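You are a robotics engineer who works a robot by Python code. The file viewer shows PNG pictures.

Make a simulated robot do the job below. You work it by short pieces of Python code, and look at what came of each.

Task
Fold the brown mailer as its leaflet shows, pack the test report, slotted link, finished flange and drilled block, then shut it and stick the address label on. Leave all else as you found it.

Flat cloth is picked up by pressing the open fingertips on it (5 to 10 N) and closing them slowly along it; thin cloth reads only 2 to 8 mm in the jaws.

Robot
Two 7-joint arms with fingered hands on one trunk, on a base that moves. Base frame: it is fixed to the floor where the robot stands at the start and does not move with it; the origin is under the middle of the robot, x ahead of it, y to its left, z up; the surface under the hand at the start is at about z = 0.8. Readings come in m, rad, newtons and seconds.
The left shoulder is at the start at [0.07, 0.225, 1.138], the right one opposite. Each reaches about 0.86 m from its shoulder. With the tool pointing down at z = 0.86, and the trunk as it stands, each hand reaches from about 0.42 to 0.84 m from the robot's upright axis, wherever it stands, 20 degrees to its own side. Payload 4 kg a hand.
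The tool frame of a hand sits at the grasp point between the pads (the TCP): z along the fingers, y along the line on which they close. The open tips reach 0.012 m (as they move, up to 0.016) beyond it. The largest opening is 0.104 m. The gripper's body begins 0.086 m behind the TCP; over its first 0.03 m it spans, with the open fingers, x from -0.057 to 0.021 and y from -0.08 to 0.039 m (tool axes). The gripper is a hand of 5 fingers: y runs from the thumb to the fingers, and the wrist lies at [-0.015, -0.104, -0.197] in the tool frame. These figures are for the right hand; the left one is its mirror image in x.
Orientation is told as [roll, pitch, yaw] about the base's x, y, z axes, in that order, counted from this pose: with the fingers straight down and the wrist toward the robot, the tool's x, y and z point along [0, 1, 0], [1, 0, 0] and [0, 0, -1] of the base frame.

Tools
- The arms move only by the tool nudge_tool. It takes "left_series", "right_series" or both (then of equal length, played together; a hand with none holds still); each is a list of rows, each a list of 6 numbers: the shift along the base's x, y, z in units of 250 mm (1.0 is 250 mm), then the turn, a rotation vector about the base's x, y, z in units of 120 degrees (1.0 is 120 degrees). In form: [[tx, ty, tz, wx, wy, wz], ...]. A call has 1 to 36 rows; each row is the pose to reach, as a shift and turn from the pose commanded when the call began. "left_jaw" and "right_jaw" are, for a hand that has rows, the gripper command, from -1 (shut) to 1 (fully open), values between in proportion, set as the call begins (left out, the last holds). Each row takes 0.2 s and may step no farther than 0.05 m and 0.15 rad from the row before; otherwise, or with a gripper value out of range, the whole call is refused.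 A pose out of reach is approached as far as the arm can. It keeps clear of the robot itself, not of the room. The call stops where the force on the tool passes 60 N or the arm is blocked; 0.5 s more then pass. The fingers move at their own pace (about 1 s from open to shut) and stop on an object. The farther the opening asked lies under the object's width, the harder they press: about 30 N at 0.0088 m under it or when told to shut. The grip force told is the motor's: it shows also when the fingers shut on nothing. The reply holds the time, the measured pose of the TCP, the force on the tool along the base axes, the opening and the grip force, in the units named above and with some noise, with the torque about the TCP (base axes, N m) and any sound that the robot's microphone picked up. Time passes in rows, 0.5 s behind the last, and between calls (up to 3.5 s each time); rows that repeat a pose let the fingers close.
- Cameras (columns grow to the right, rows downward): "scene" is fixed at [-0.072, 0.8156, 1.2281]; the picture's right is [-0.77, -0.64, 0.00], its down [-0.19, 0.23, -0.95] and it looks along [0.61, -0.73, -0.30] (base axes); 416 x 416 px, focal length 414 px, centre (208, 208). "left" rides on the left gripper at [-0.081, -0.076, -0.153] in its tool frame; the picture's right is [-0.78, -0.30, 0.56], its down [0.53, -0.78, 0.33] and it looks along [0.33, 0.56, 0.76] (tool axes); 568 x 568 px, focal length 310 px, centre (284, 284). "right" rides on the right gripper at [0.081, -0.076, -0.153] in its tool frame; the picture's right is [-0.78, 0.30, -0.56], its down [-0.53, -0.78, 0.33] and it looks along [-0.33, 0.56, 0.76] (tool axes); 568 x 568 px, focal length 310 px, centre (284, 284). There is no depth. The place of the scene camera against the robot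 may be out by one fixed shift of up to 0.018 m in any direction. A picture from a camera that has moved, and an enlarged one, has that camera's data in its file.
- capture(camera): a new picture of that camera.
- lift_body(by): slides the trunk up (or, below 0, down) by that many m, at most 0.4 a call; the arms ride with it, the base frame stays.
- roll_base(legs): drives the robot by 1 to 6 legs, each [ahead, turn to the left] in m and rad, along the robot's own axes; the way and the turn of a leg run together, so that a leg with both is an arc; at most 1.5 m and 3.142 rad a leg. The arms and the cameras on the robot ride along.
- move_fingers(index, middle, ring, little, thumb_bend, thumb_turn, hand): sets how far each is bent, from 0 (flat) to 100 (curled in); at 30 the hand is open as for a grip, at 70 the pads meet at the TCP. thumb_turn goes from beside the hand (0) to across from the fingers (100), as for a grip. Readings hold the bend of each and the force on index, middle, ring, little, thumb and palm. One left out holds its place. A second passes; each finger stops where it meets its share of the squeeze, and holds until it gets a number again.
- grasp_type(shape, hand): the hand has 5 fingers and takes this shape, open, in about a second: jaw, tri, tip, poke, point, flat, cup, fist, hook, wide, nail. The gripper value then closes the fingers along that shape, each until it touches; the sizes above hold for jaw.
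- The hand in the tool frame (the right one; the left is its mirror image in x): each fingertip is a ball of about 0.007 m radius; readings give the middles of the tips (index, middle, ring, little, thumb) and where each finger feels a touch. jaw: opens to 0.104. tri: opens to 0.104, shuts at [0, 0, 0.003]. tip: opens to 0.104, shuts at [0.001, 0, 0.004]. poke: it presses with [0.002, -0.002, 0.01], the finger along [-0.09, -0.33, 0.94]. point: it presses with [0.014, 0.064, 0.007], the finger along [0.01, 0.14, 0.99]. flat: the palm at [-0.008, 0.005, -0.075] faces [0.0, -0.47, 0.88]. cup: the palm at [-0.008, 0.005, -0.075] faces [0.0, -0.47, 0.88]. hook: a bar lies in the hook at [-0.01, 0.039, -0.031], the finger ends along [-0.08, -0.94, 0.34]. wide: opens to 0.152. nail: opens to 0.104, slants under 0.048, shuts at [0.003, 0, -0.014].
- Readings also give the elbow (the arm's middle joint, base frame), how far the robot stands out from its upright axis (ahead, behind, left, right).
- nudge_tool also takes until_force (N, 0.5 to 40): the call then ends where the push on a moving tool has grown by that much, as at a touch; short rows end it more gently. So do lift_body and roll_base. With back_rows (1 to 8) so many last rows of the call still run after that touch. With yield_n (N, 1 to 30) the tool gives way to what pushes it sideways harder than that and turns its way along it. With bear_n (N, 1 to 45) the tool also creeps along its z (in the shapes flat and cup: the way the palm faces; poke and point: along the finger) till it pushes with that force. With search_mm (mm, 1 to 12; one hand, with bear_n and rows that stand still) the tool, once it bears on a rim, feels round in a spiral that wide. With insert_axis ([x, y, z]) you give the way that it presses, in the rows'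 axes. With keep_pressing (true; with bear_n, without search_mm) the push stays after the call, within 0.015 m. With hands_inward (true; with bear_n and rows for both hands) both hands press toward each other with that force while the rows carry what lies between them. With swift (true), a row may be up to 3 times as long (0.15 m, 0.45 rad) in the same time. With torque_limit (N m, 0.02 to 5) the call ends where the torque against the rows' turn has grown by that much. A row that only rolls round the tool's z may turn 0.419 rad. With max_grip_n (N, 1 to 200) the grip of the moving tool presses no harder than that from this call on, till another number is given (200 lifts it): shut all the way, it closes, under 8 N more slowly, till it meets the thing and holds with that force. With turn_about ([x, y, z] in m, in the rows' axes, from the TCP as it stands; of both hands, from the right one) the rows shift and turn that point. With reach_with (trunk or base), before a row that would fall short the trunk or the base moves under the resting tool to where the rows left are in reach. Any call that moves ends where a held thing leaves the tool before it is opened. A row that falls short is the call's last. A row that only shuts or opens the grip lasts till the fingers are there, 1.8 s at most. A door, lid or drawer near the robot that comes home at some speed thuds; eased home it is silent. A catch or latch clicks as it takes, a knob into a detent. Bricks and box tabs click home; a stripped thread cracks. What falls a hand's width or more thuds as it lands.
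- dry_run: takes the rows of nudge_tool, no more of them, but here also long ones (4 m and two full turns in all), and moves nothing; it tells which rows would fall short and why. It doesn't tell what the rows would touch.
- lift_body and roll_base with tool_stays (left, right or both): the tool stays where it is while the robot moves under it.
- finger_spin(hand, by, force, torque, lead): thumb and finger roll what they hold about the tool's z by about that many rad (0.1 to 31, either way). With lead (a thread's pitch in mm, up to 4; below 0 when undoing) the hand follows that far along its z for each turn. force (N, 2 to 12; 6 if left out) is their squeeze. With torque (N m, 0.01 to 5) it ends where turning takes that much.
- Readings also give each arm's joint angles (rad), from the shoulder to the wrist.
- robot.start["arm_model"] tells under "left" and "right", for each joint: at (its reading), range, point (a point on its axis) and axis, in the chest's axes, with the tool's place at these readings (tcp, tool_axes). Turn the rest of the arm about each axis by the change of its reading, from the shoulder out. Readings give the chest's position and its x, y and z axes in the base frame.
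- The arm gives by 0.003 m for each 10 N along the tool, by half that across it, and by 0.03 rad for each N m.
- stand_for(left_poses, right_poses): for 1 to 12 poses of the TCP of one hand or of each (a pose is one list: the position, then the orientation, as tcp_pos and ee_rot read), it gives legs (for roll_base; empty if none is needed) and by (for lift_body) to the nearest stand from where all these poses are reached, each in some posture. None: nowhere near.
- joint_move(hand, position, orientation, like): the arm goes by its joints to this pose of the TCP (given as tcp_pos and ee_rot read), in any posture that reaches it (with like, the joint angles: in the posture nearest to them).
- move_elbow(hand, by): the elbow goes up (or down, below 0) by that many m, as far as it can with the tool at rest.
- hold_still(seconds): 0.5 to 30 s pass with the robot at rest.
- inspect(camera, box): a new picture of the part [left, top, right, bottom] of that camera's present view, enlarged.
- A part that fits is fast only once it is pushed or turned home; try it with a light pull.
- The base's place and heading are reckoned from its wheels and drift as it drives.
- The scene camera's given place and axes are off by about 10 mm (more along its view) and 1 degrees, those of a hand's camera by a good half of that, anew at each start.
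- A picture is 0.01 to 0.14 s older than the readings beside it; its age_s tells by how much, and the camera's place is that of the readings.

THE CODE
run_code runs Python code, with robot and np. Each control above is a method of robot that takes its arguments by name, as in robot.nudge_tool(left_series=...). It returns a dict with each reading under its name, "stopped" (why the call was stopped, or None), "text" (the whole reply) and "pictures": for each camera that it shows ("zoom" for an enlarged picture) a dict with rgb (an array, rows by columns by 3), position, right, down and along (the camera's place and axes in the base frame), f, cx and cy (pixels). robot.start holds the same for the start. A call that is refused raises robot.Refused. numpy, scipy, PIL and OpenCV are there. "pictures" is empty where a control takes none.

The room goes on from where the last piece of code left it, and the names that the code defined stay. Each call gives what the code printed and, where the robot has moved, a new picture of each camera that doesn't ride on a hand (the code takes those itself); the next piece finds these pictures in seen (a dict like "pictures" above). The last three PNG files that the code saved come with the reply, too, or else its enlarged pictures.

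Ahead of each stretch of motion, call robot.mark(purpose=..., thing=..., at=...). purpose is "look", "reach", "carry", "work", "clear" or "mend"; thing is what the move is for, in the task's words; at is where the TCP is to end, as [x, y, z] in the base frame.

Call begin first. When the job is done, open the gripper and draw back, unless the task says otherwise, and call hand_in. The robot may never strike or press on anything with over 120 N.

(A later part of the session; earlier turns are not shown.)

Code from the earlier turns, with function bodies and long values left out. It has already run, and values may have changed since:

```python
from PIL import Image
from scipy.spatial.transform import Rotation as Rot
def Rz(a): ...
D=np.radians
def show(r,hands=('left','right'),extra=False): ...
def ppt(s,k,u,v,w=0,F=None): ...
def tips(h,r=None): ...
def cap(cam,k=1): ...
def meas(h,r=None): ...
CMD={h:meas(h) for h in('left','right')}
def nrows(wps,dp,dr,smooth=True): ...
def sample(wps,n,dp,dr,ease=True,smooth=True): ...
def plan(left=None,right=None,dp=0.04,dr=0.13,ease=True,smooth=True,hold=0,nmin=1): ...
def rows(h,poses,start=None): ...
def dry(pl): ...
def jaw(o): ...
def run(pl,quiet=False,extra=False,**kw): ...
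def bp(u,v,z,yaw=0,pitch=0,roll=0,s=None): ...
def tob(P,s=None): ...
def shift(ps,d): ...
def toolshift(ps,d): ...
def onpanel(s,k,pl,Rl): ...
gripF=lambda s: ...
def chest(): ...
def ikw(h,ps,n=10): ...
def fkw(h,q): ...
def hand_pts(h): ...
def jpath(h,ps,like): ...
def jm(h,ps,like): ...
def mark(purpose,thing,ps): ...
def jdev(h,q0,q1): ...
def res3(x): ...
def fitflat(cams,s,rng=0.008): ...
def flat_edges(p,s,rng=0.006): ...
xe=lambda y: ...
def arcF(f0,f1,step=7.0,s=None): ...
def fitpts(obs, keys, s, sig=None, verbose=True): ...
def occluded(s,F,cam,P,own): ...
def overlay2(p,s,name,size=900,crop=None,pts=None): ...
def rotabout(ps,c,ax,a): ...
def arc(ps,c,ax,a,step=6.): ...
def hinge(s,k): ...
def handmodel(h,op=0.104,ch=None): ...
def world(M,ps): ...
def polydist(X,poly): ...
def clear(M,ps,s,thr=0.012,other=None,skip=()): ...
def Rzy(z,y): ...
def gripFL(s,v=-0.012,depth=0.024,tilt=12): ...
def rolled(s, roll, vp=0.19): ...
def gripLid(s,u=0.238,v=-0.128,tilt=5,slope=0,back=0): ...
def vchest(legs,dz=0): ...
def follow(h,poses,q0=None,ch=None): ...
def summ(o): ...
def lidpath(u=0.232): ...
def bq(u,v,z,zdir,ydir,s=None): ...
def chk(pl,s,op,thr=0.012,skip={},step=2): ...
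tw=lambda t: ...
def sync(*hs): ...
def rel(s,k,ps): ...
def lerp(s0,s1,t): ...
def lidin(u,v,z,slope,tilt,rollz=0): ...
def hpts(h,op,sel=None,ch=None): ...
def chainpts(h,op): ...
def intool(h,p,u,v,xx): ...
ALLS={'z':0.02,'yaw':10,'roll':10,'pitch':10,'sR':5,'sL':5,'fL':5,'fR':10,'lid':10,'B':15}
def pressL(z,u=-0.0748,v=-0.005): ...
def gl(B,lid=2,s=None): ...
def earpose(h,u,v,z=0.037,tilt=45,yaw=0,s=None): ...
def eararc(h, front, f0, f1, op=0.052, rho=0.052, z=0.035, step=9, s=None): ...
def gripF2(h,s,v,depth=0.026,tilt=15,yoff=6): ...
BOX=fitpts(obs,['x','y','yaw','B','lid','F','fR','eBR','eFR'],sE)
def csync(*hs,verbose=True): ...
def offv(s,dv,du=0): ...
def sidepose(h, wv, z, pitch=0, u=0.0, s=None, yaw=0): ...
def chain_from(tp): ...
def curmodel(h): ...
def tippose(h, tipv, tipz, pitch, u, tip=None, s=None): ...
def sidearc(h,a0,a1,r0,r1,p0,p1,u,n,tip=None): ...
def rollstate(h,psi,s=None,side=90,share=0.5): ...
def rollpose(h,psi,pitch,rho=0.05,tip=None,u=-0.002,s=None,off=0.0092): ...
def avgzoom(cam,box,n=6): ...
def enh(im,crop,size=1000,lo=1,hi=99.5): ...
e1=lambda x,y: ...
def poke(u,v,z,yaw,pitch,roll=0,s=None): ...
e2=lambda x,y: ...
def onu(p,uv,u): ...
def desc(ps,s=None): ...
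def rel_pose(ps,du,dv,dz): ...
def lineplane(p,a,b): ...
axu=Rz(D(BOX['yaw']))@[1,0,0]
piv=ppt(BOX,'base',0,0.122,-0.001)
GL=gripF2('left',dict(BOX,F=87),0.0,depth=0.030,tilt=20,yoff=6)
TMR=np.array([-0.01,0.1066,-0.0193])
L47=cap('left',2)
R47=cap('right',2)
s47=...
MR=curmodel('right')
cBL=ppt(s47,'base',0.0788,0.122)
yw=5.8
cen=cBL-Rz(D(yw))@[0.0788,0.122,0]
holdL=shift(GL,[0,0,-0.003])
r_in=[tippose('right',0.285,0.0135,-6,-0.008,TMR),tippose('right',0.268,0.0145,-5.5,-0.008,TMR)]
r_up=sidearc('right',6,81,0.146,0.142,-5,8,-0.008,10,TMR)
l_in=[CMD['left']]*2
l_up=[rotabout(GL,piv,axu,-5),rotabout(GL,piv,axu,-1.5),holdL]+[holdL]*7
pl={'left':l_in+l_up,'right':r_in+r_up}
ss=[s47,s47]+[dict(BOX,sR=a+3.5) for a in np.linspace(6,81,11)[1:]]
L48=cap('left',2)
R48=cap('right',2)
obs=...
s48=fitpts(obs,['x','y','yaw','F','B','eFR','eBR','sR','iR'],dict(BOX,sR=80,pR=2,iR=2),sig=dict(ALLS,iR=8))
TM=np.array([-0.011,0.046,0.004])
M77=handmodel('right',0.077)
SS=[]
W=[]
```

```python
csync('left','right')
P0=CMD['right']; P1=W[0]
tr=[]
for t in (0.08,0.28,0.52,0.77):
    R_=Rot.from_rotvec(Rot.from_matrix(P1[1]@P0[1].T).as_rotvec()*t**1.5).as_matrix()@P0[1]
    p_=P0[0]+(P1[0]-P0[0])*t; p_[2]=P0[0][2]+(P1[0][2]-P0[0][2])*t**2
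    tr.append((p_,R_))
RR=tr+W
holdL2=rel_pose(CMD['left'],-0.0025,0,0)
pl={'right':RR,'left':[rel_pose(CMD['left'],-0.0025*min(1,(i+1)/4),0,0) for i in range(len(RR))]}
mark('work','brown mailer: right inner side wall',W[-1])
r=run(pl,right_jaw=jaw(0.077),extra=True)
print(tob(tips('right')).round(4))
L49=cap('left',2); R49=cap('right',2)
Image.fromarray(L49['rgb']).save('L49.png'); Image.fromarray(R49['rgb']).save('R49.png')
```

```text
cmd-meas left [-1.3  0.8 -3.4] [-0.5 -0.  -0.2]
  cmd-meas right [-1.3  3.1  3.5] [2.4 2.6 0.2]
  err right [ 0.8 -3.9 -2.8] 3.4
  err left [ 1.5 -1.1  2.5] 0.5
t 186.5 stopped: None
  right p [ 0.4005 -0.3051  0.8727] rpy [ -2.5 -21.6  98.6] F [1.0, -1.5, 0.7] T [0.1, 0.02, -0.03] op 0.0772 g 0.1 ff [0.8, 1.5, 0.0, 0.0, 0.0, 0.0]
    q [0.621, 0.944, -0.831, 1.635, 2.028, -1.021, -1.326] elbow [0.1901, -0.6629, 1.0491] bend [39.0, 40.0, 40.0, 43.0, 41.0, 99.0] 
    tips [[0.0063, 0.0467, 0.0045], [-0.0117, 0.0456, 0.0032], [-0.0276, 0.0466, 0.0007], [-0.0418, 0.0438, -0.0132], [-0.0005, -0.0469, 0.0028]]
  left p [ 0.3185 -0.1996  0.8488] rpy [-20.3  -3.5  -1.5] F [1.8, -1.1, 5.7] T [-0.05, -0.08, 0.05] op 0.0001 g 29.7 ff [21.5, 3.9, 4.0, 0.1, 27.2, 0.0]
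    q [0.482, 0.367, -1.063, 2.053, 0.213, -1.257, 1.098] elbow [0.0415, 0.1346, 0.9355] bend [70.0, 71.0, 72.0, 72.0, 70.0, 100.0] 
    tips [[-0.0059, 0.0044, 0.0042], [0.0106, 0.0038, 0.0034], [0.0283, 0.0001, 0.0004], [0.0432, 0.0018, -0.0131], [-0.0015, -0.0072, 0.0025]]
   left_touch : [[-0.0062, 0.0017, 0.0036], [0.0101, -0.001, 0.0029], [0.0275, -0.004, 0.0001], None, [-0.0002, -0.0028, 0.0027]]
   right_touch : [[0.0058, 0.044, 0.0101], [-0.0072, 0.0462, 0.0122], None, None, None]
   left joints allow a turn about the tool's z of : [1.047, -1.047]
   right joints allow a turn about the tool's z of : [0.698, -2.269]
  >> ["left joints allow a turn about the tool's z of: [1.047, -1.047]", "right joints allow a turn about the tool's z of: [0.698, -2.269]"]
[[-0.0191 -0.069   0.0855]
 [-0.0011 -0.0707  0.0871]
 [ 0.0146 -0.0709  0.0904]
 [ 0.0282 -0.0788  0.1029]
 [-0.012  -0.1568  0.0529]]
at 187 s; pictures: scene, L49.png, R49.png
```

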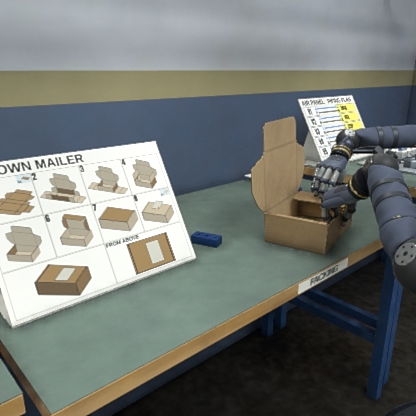

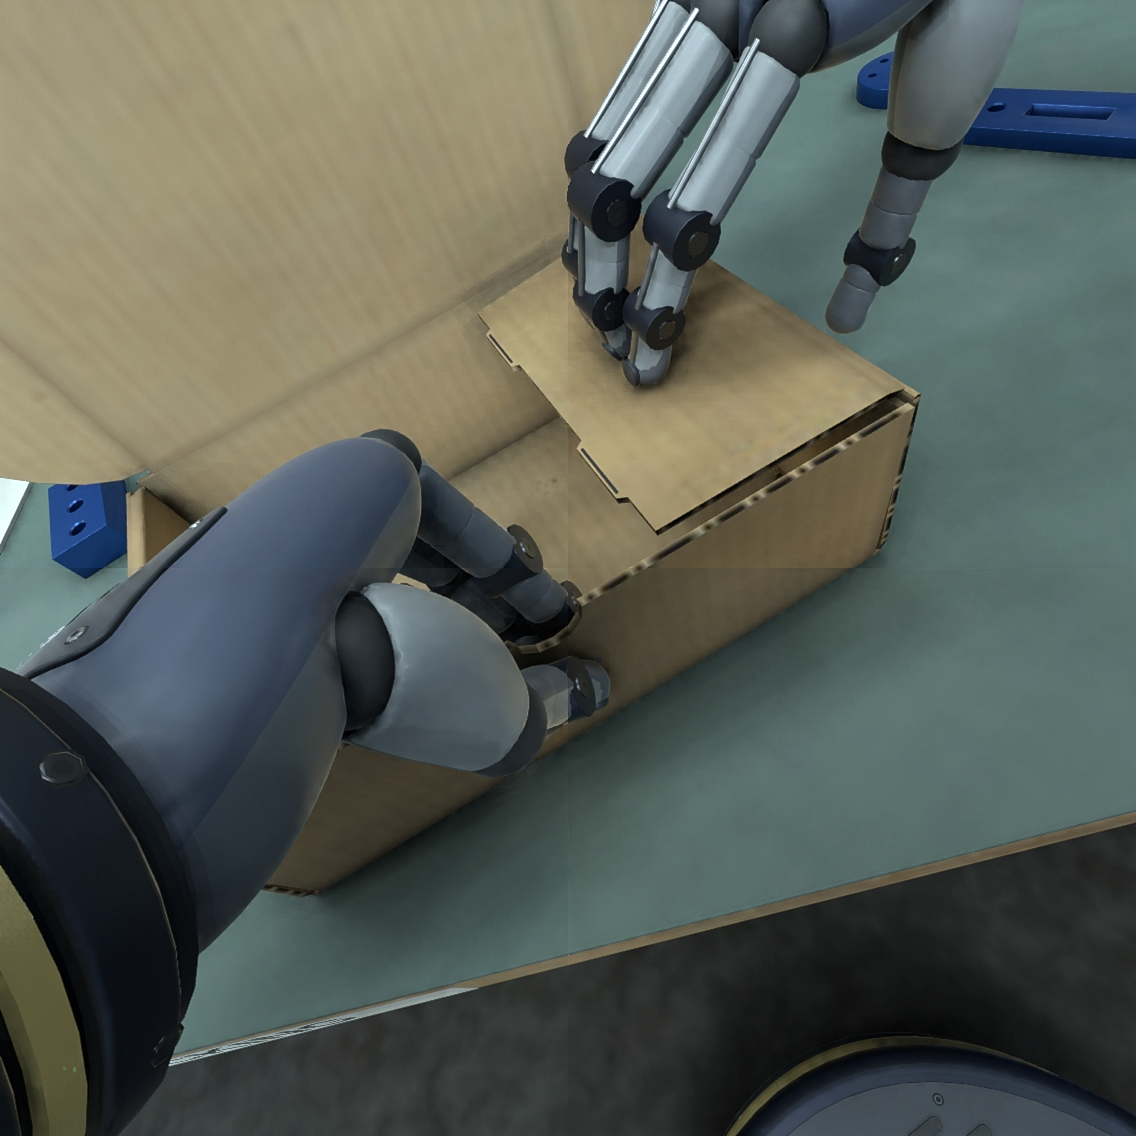

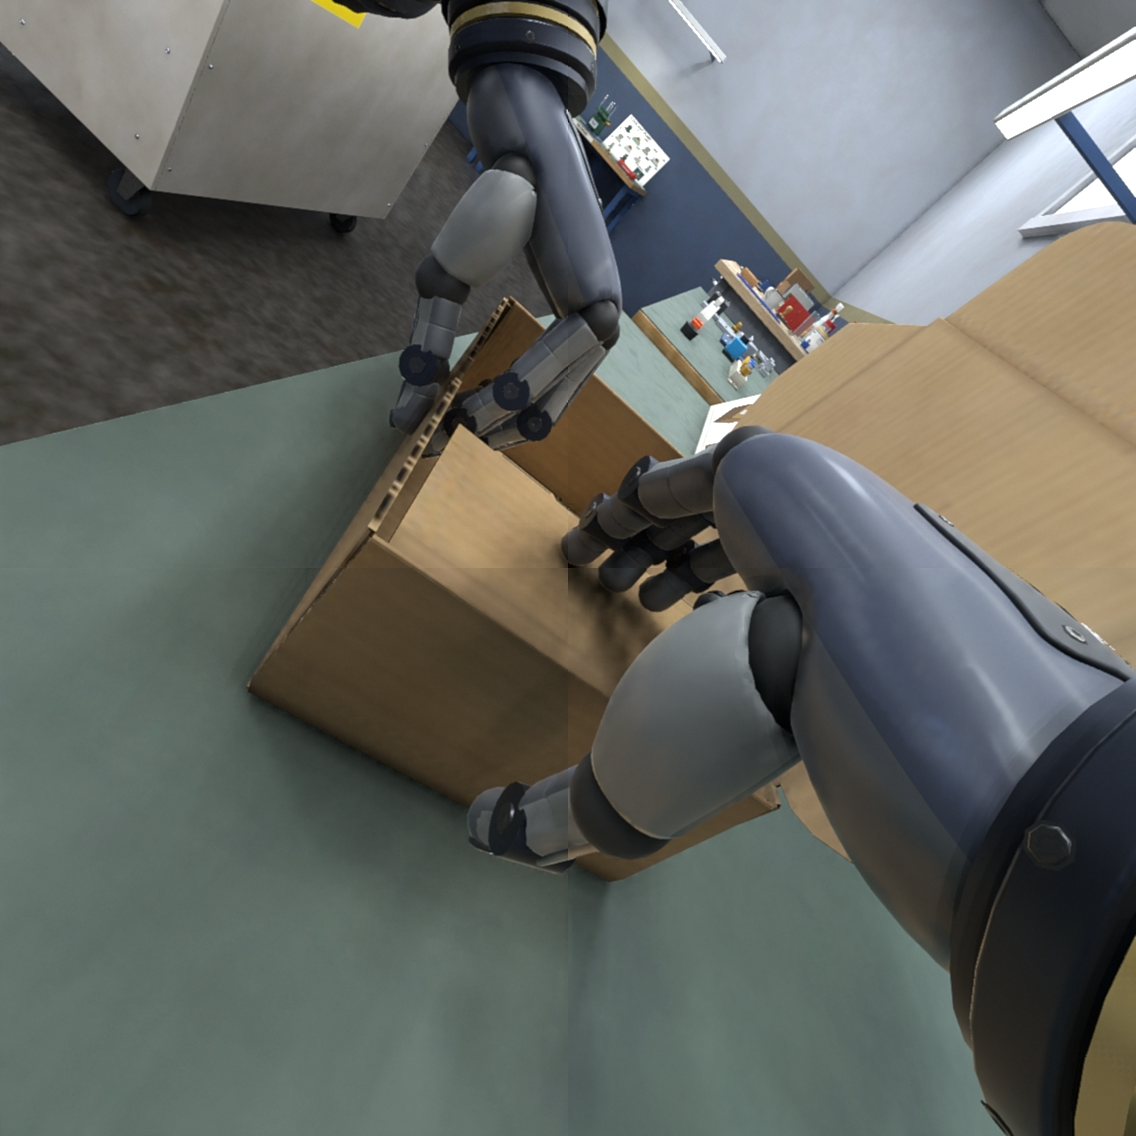

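```python
csync('right')
obs=[(L49,('iR',-0.0732,-0.2839),(657,531)),(L49,('iR',0.0732,-0.2839),(478,315)),(L49,('sR',-0.0801,-0.2013),(919,397)),(L49,('F',-0.1568,-0.1204),(912,407)),
(L49,('base',-0.0788,-0.122),(882,550)),(L49,('base',-0.0788,0.122,-0.001),(320,893)),
(R49,('iR',-0.0732,-0.2839),(461,425)),(R49,('sR',-0.0801,-0.2013),(371,536)),(R49,('base',-0.0801,-0.122),(248,687)),(R49,('base',0.0801,-0.122),(612,882)),(R49,('F',-0.1568,0.1204),(507,298)),(R49,('sR',0.0801,-0.2013),(779,807))]
s49=fitpts(obs,['x','y','yaw','F','sR','pR','iR'],dict(BOX,sR=89,pR=45,iR=47),sig=ALLS); BOX.update(s49)
for p_ in (L49,R49):
    fitpts([o for o in obs if o[0] is p_],['x','y','yaw','sR','pR','iR'],BOX,sig=ALLS)
print(tob(tips('right')).round(4))
TT2=np.array([0,-0.0335,0.003]); M52=handmodel('right',0.052)
W=[tippose('right',0.1308,z,pt,-0.012,TT2) for z,pt in[(0.060,20),(0.058,16),(0.055,11),(0.050,7),(0.043,3.5),(0.038,0)]]
for w in W: print(desc(w), tob(w[0]+w[1]@[-0.011,0.033,0.004]).round(4))
Za=avgzoom('left',[410,160,505,255],2); enh(Za['rgb'],(100,100,450,450),900).save('e2.png')
```

```text
cmd-meas right [ 0.7  0.3 -0.3] [0.3 0.5 0. ]
{'x': 0.3953, 'y': -0.1884, 'yaw': 8.4, 'F': 88.3, 'sR': 90.2, 'pR': 53.0, 'iR': 40.8} res mm [0.8 1.4 0.6 1.1 2.  2.  0.8 1.5 1.3 0.6 0.7 2.2]
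{'x': 0.3966, 'y': -0.1893, 'yaw': 8.2, 'sR': 90.4, 'pR': 59.3, 'iR': 34.9} res mm [0.9 0.6 0.4 1.5 1.4 0.2]
{'x': 0.3949, 'y': -0.1875, 'yaw': 8.4, 'sR': 89.7, 'pR': 53.0, 'iR': 40.8} res mm [0.  1.1 0.7 0.4 0.4 2.4]
[[-0.0182 -0.0711  0.0855]
 [-0.0002 -0.0728  0.0871]
 [ 0.0155 -0.073   0.0904]
 [ 0.0291 -0.0809  0.1029]
 [-0.0111 -0.1588  0.0529]]
p [-0.012 -0.1    0.074] z [ 0.    0.34 -0.94] y [0.   0.94 0.34] [-0.001  -0.068   0.0818]
p [-0.012 -0.099  0.07 ] z [ 0.    0.28 -0.96] y [0.   0.96 0.28] [-0.001  -0.0666  0.0754]
p [-0.012 -0.098  0.064] z [ 0.    0.19 -0.98] y [0.   0.98 0.19] [-0.001  -0.0653  0.0667]
p [-0.012 -0.098  0.057] z [ 0.    0.12 -0.99] y [0.   0.99 0.12] [-0.001  -0.0647  0.0571]
p [-0.012 -0.098  0.048] z [ 0.    0.06 -1.  ] y [0.   1.   0.06] [-0.001  -0.0644  0.0461]
p [-0.012 -0.097  0.041] z [ 0.  0. -1.] y [0. 1. 0.] [-0.001  -0.0643  0.037 ]
at 187 s; pictures: scene, e2.png
```

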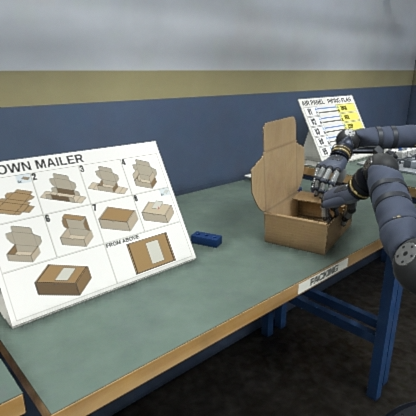

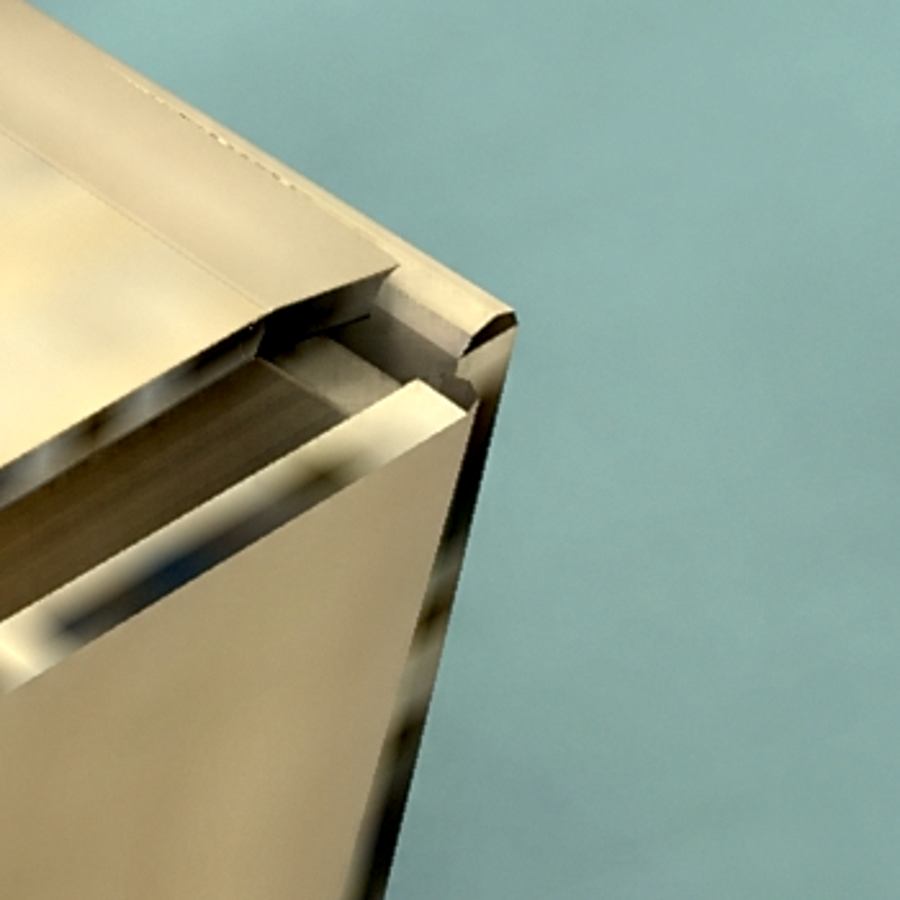

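```python
BOX.update(x=0.3950,y=-0.1878)
W=[tippose('right',0.1306,z,pt,-0.012,TT2) for z,pt in[(0.061,21),(0.060,19),(0.058,15.5),(0.055,11),(0.050,7),(0.043,3.5),(0.038,0)]]
W=[(0.5*(CMD['right'][0]+W[0][0]),CMD['right'][1])]+W
mark('work','brown mailer: right inner side wall',W[-1])
r=run({'right':W},right_jaw=jaw(0.052),until_force=10,extra=True)
print(tob(tips('right')).round(4))
L50=cap('left',2); R50=cap('right',2)
Image.fromarray(L50['rgb']).save('L50.png'); Image.fromarray(R50['rgb']).save('R50.png')
Za=avgzoom('left',[410,160,505,255],2); enh(Za['rgb'],(100,100,450,450),900).save('e2.png')
```

```text
err right [0.3 1.4 0.3] 0.7
t 189.2 stopped: None
  right p [ 0.3976 -0.2842  0.8412] rpy [-0.5  0.5 98.4] F [0.3, 0.8, 2.5] T [0.07, 0.02, -0.02] op 0.0527 g 0.1 ff [0.7, 1.0, 0.0, 0.0, 0.0, 0.0]
    q [0.827, 0.833, -1.061, 1.691, 1.567, -1.103, -0.89] elbow [0.2299, -0.6268, 1.0544] bend [50.0, 50.0, 50.0, 50.0, 52.0, 100.0] 
    tips [[0.0059, 0.0329, 0.0043], [-0.0113, 0.0334, 0.0044], [-0.0279, 0.034, 0.0012], [-0.0414, 0.0361, -0.013], [0.0004, -0.0343, 0.0025]]
   left_touch : [[-0.0074, 0.0014, 0.0039], [0.011, -0.0015, 0.0031], [0.0256, -0.0056, 0.0014], None, [0.0006, -0.0032, 0.0021]]
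   right_touch : [[0.0065, 0.0284, 0.0082], [-0.0133, 0.031, 0.0095], None, None, None]
   right joints allow a turn about the tool's z of : [2.269, -2.618]
  >> ["right joints allow a turn about the tool's z of: [2.269, -2.618]"]
[[-0.0174 -0.0629  0.0366]
 [-0.0002 -0.0624  0.0367]
 [ 0.0164 -0.0617  0.04  ]
 [ 0.0298 -0.0595  0.0543]
 [-0.0118 -0.1301  0.0391]]
at 189 s; pictures: scene, L50.png, R50.png, e2.png
```

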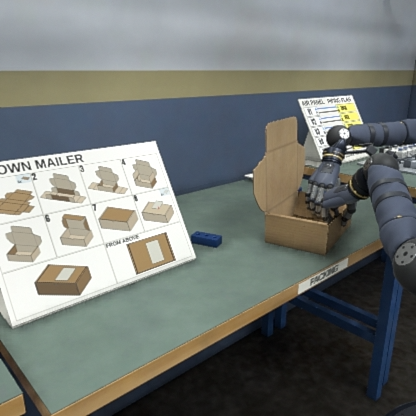

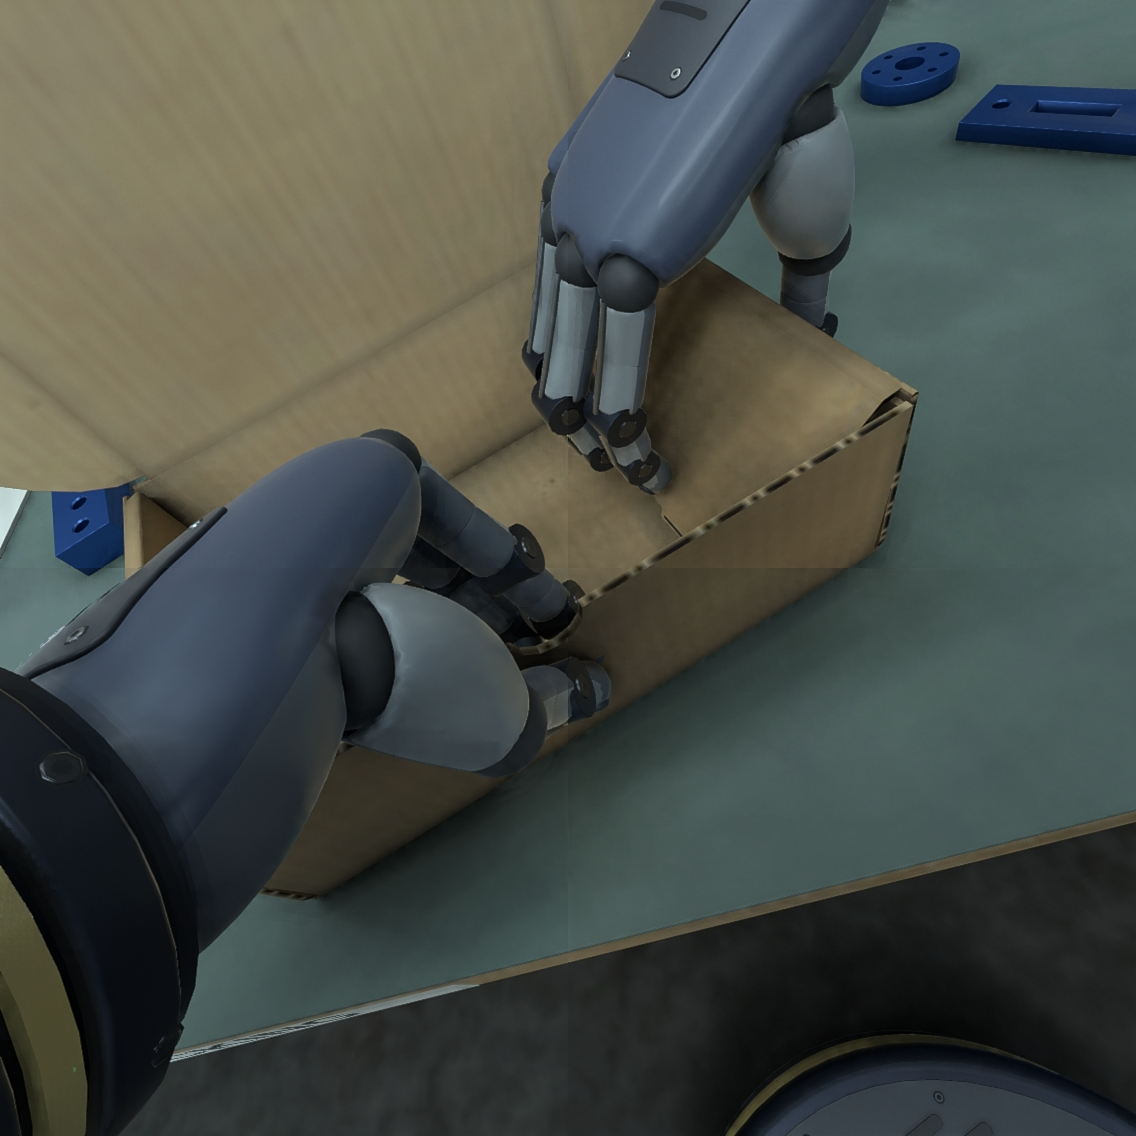

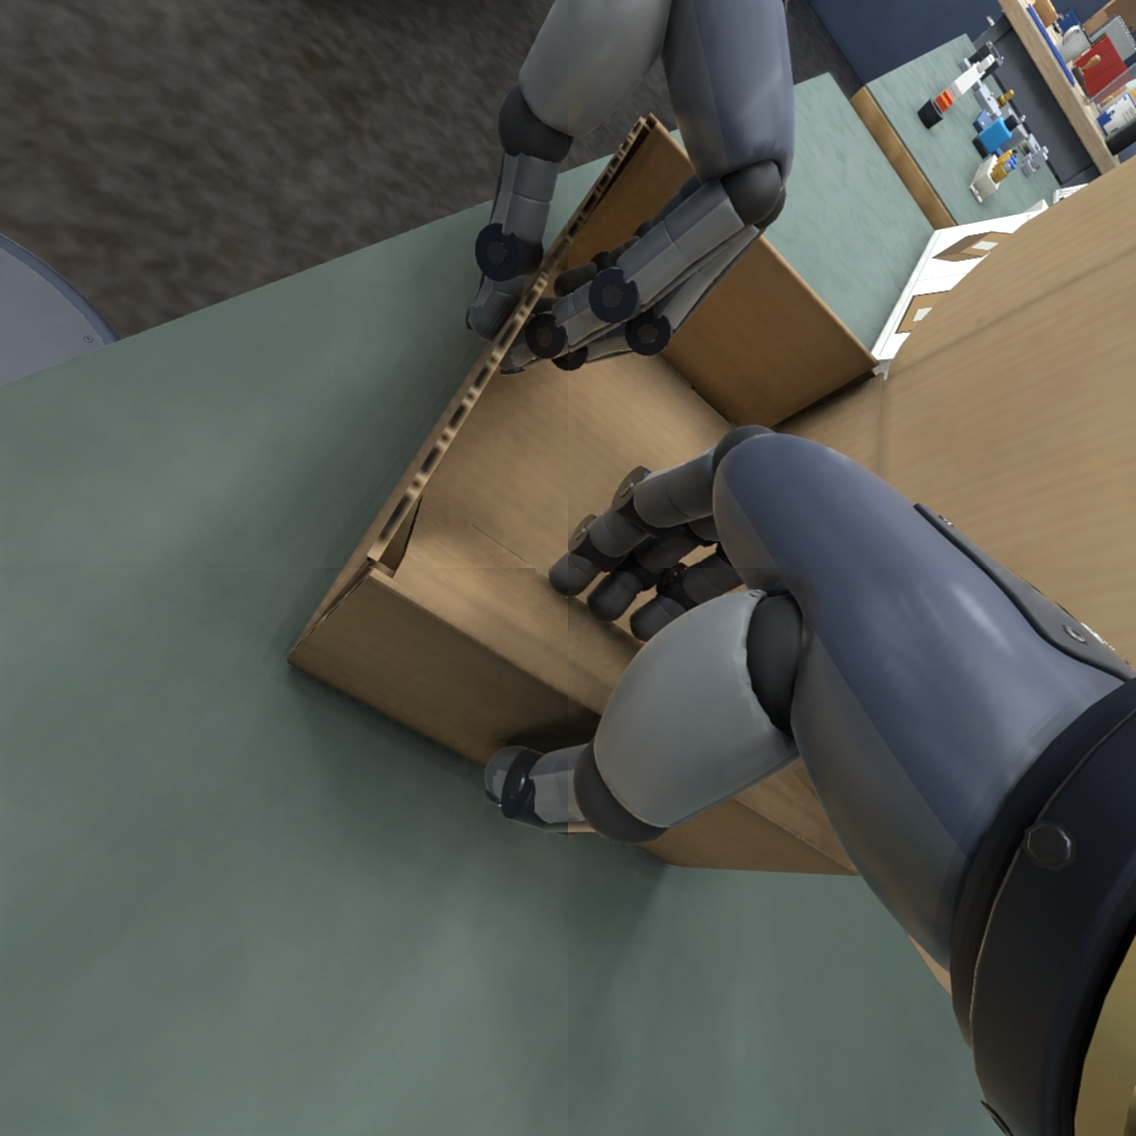

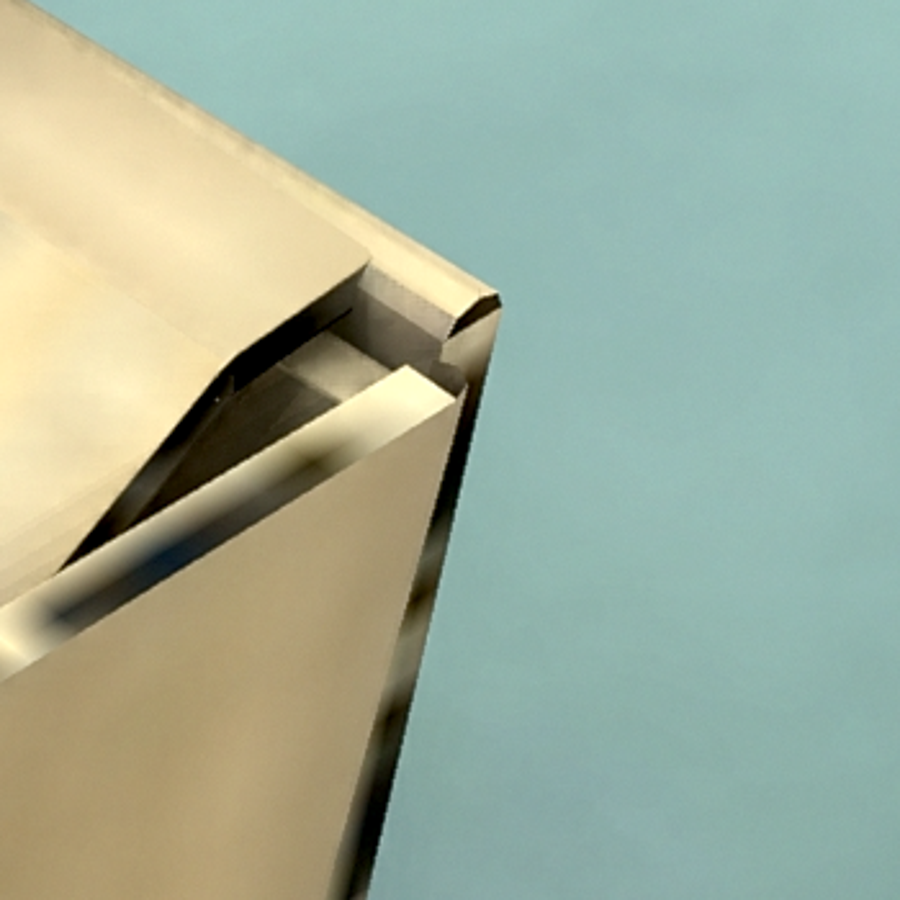

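```python
W=[bp(-0.012,-v_,z_,90,0,0) for v_,z_ in[(0.104,0.038),(0.111,0.032),(0.117,0.026),(0.119,0.024)]]
W=W+[W[-1]]*3
mark('work','brown mailer: right inner side wall',W[-1])
r=run({'right':W},right_jaw=-1,max_grip_n=20,extra=True)
print(tob(tips('right')).round(4))
L51=cap('left',2); R51=cap('right',2)
Image.fromarray(L51['rgb']).save('L51.png'); Image.fromarray(R51['rgb']).save('R51.png')
Za=avgzoom('left',[410,160,505,255],2); enh(Za['rgb'],(100,100,450,450),900).save('e2.png')
```

```text
err right [ 0.9 -0.   0.9] 0.7
t 191.1 stopped: None
  right p [ 0.4014 -0.3073  0.8248] rpy [-0.5  0.5 98.4] F [0.1, -0.6, 2.1] T [0.05, -0.1, 0.06] op 0.0241 g 13.6 ff [0.1, 0.1, 1.3, 0.7, 1.9, 0.0]
    q [0.789, 0.866, -1.049, 1.658, 1.597, -1.087, -0.974] elbow [0.2223, -0.6354, 1.0542] bend [50.0, 50.0, 52.0, 58.0, 71.0, 100.0] 
    tips [[0.0059, 0.0329, 0.0043], [-0.0113, 0.0334, 0.0044], [-0.0277, 0.0298, 0.001], [-0.0418, 0.0247, -0.0128], [0.0002, -0.0104, 0.0035]]
   left_touch : [[-0.0065, 0.0017, 0.0043], [0.0093, -0.002, 0.0013], [0.0263, -0.0049, 0.0014], None, [-0.0002, -0.0029, 0.0014]]
   right_touch : [None, None, [-0.0278, 0.0251, 0.0032], [-0.0425, 0.0203, -0.0107], [0.0002, -0.0038, 0.0037]]
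   right joints allow a turn about the tool's z of : [2.443, -2.443]
  >> ["right joints allow a turn about the tool's z of: [2.443, -2.443]"]
[[-0.017  -0.0863  0.0202]
 [ 0.0002 -0.0858  0.0203]
 [ 0.0166 -0.0893  0.0239]
 [ 0.0306 -0.0943  0.0378]
 [-0.0112 -0.1296  0.0215]]
at 191 s; pictures: scene, L51.png, R51.png, e2.png
```

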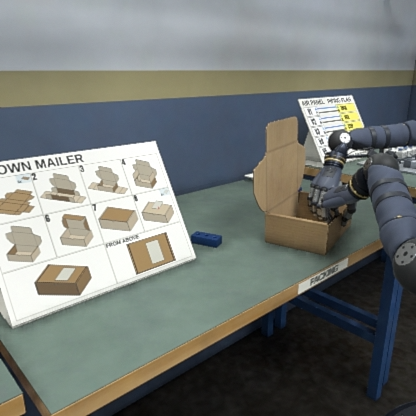

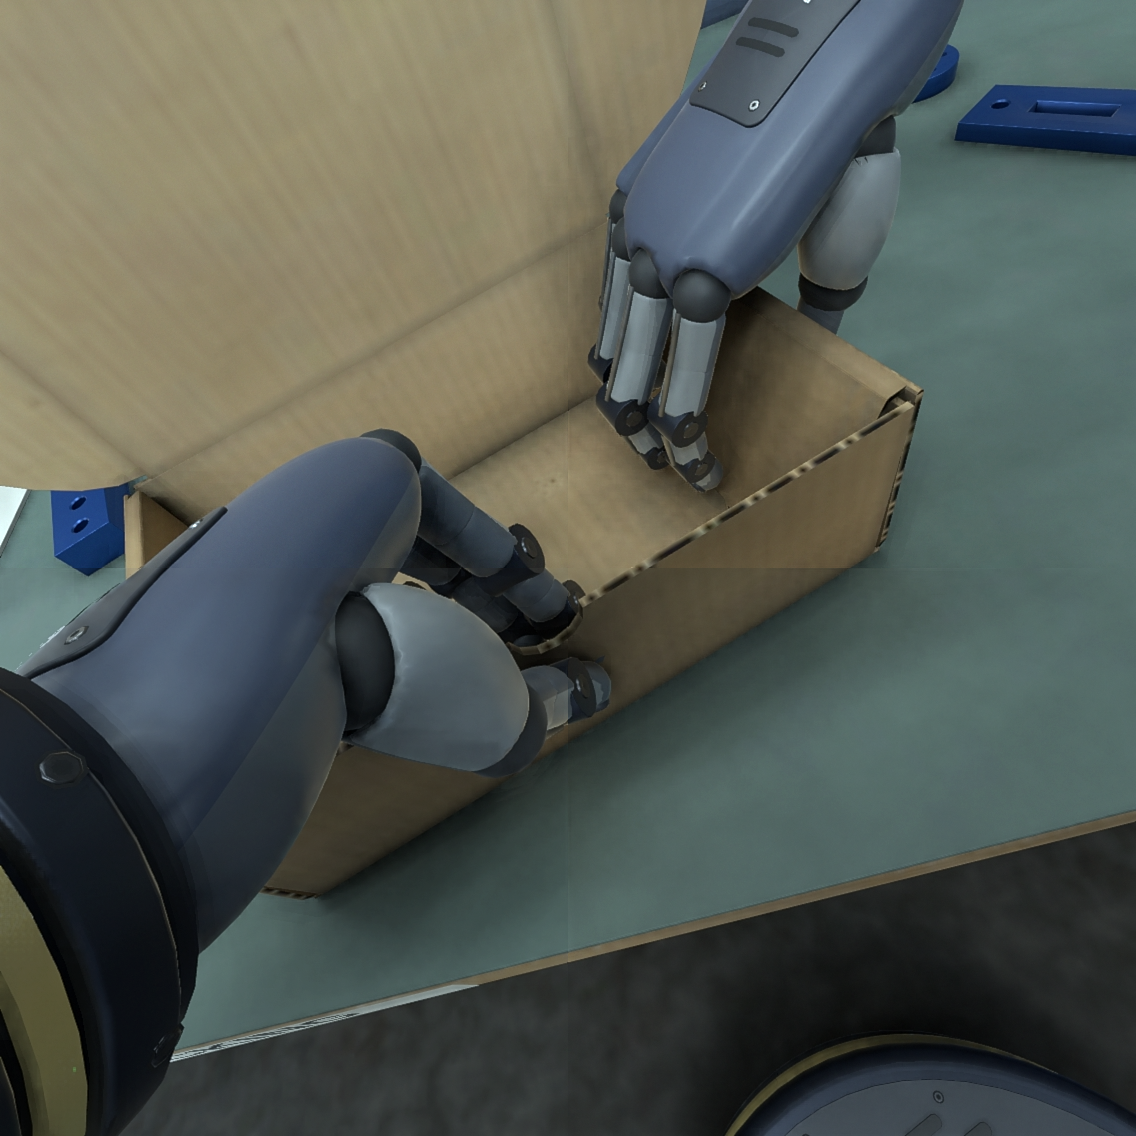

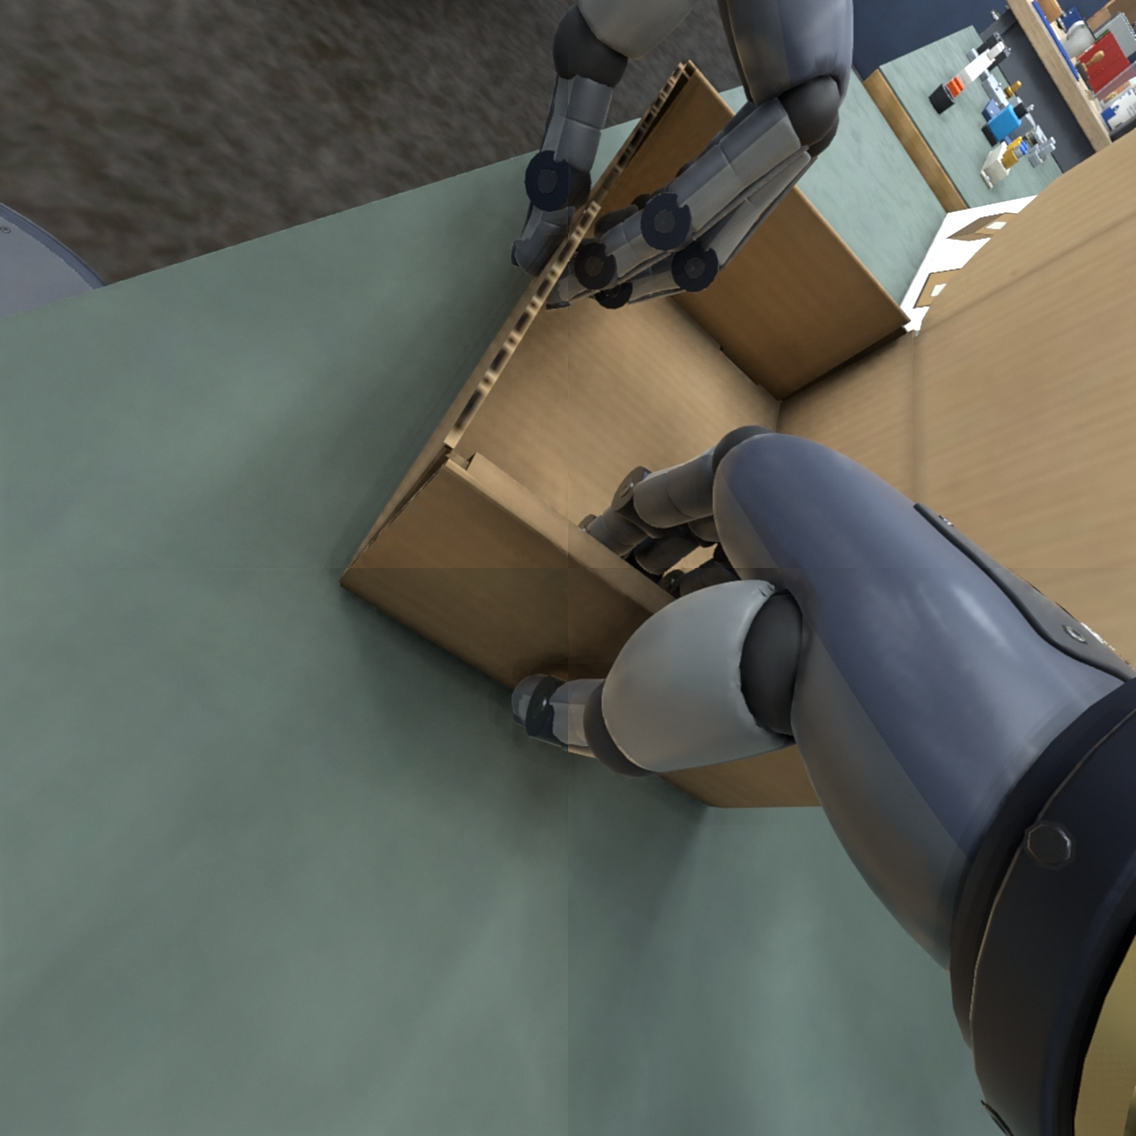

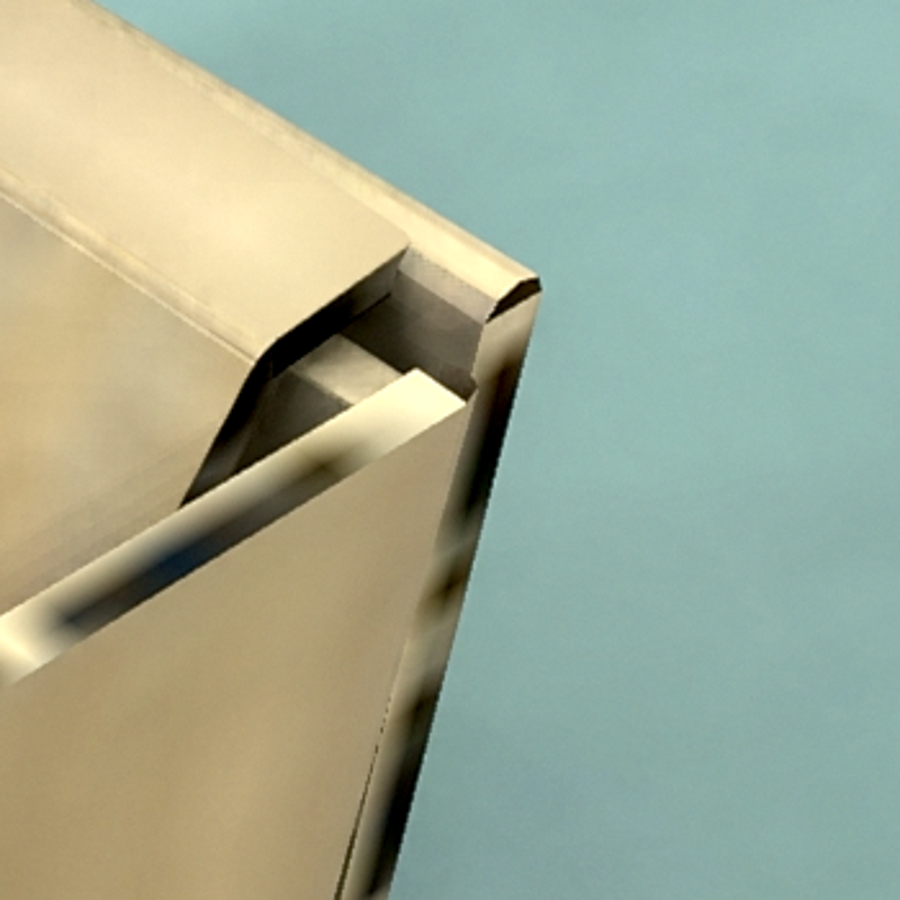

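```python
r=robot.move_fingers(index=74,middle=74,ring=74,little=68,hand='right'); show(r,('right',),True)
print(tob(tips('right')).round(4))
L52=cap('left',2); Image.fromarray(L52['rgb']).save('L52.png')
Za=avgzoom('left',[410,160,505,255],2); enh(Za['rgb'],(100,100,450,450),900).save('e2.png')
```

```text
t 192.0 stopped: None
  right p [ 0.3995 -0.3063  0.825 ] rpy [-0.5  0.4 99. ] F [-0.9, 1.9, 0.8] T [0.06, -0.07, 0.36] op 0.0243 g 13.0 ff [2.7, 3.2, 2.8, 5.8, 12.5, 0.1]
    q [0.789, 0.862, -1.049, 1.656, 1.6, -1.091, -0.984] elbow [0.2232, -0.6354, 1.0523] bend [52.0, 54.0, 55.0, 61.0, 68.0, 100.0] 
    tips [[0.0083, 0.0272, 0.0048], [-0.0112, 0.0272, 0.0054], [-0.029, 0.0262, 0.0021], [-0.0446, 0.0206, -0.0106], [0.0003, -0.0104, 0.0029]]
   left_touch : [[-0.0066, 0.0009, 0.0041], [0.0101, -0.002, 0.0017], [0.0265, -0.0048, 0.0011], None, [0.0002, -0.0024, 0.002]]
   right_touch : [[0.008, 0.0235, 0.0071], [-0.0116, 0.0229, 0.0058], [-0.0296, 0.0224, 0.0028], [-0.0436, 0.0173, -0.0097], [0.0, -0.0052, 0.003]]
[[-0.0214 -0.0908  0.02  ]
 [-0.0019 -0.0906  0.0196]
 [ 0.0159 -0.0914  0.023 ]
 [ 0.0315 -0.0967  0.0359]
 [-0.013  -0.1283  0.0223]]
at 192 s; pictures: scene, L52.png, e2.png
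```

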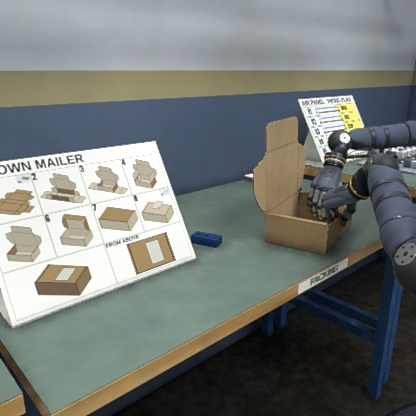

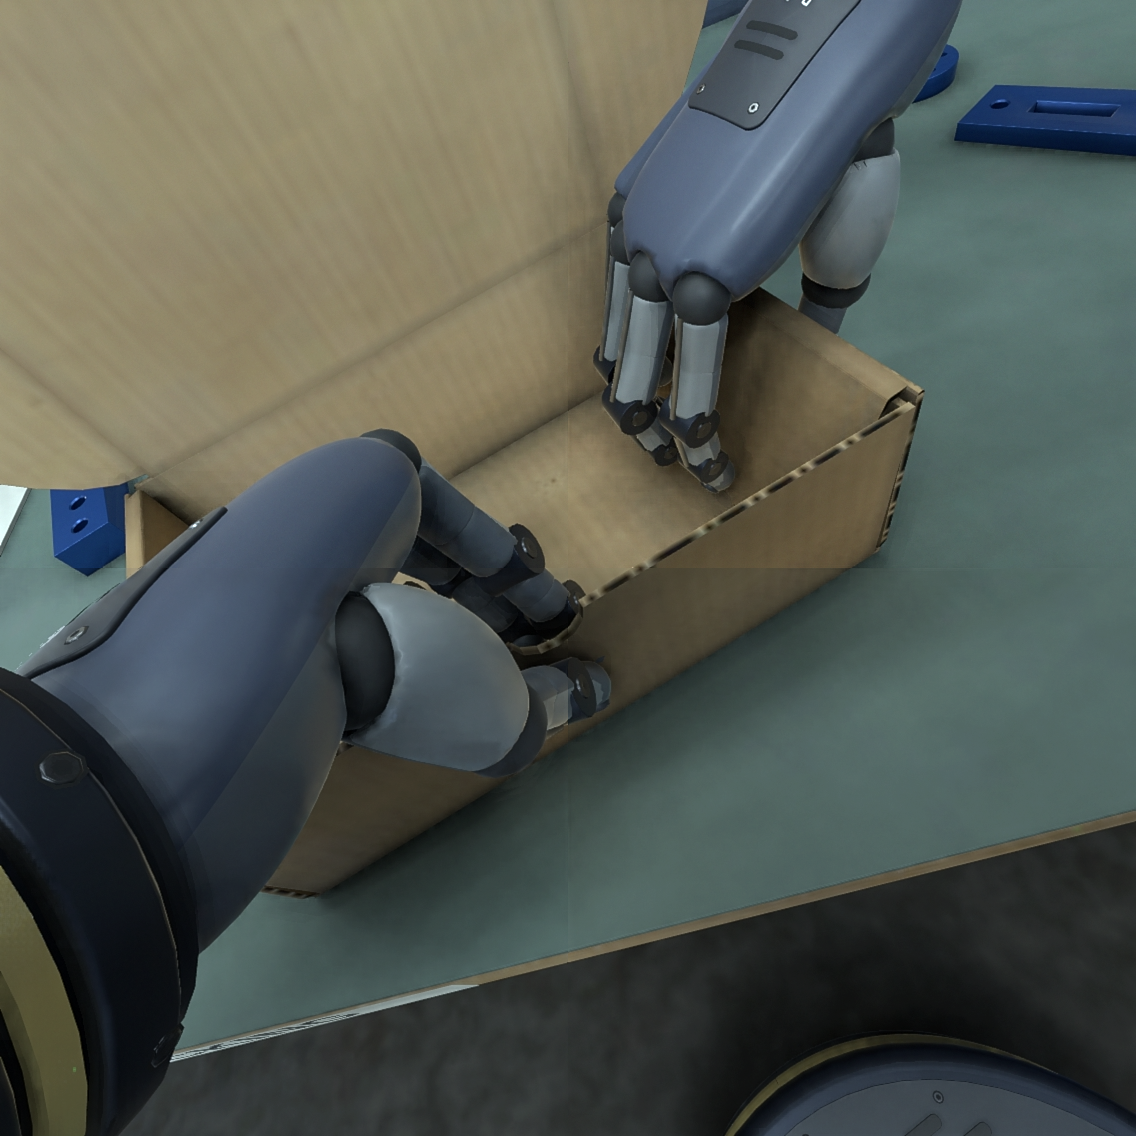

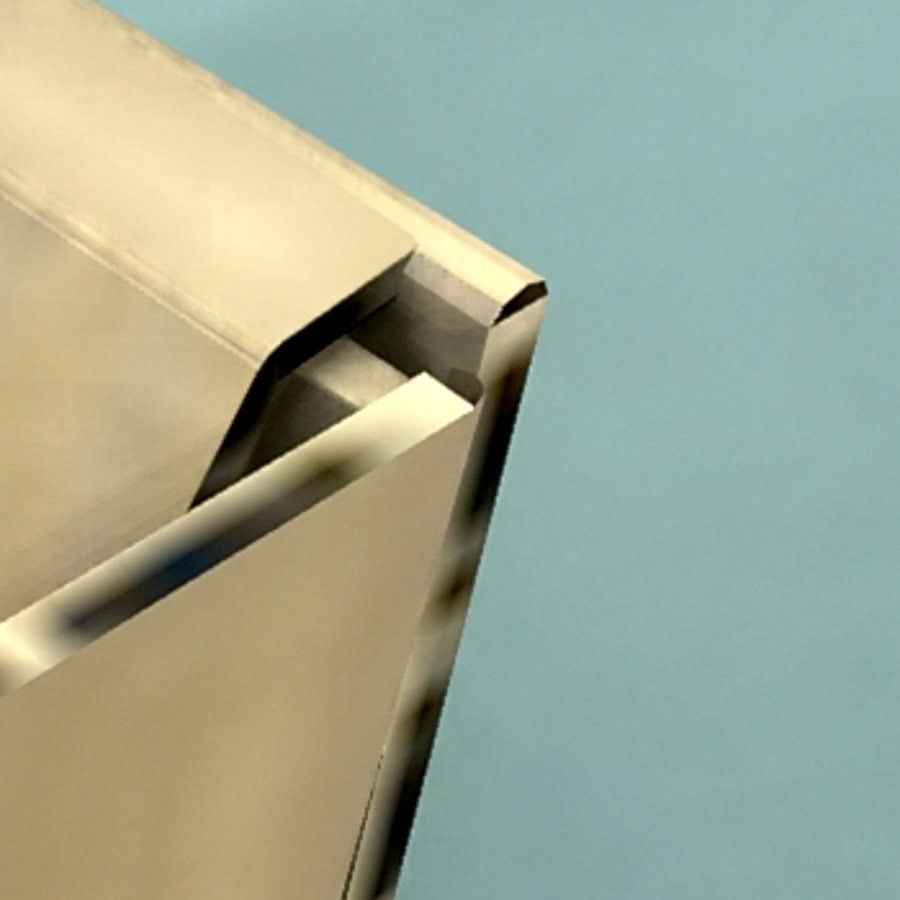

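```python
Rb=Rz(D(BOX['yaw'])); e2=lambda x,y:(100+x*350/900,100+y*350/900)
for nm,pt,u in [('strip top out',(413,247),-0.0758),('strip top in',(266,357),-0.0758),('iR a',(258,372),-0.0757),('iR b',(190,508),-0.0752),('sR out top',(546,292),-0.0801),('sR in top',(492,325),-0.0801),('sR out low',(398,900),-0.0801),('F top',(472,407),-0.0825),('F top2',(0,695),-0.0825)]:
    print(nm,onu(Za,e2(*pt),u).round(4))
Zb=avgzoom('left',[300,180,395,275],4); enh(Zb['rgb'],(0,0,568,568),1000).save('e1.png')
R52=cap('right',2); Image.fromarray(R52['rgb']).save('R52.png')
Zc=avgzoom('scene',[285,175,355,245],2); enh(Zc['rgb'],(0,0,416,416),1000).save('e3.png')
```

```text
strip top out [-0.0758 -0.121   0.0828]
strip top in [-0.0758 -0.1147  0.0816]
iR a [-0.0757 -0.1146  0.0809]
iR b [-0.0752 -0.113   0.0748]
sR out top [-0.0801 -0.1229  0.0822]
sR in top [-0.0801 -0.1205  0.0822]
sR out low [-0.0801 -0.1231  0.0491]
F top [-0.0825 -0.1175  0.0819]
F top2 [-0.0825 -0.0974  0.0817]
at 192 s; pictures: e1.png, R52.png, e3.png
```

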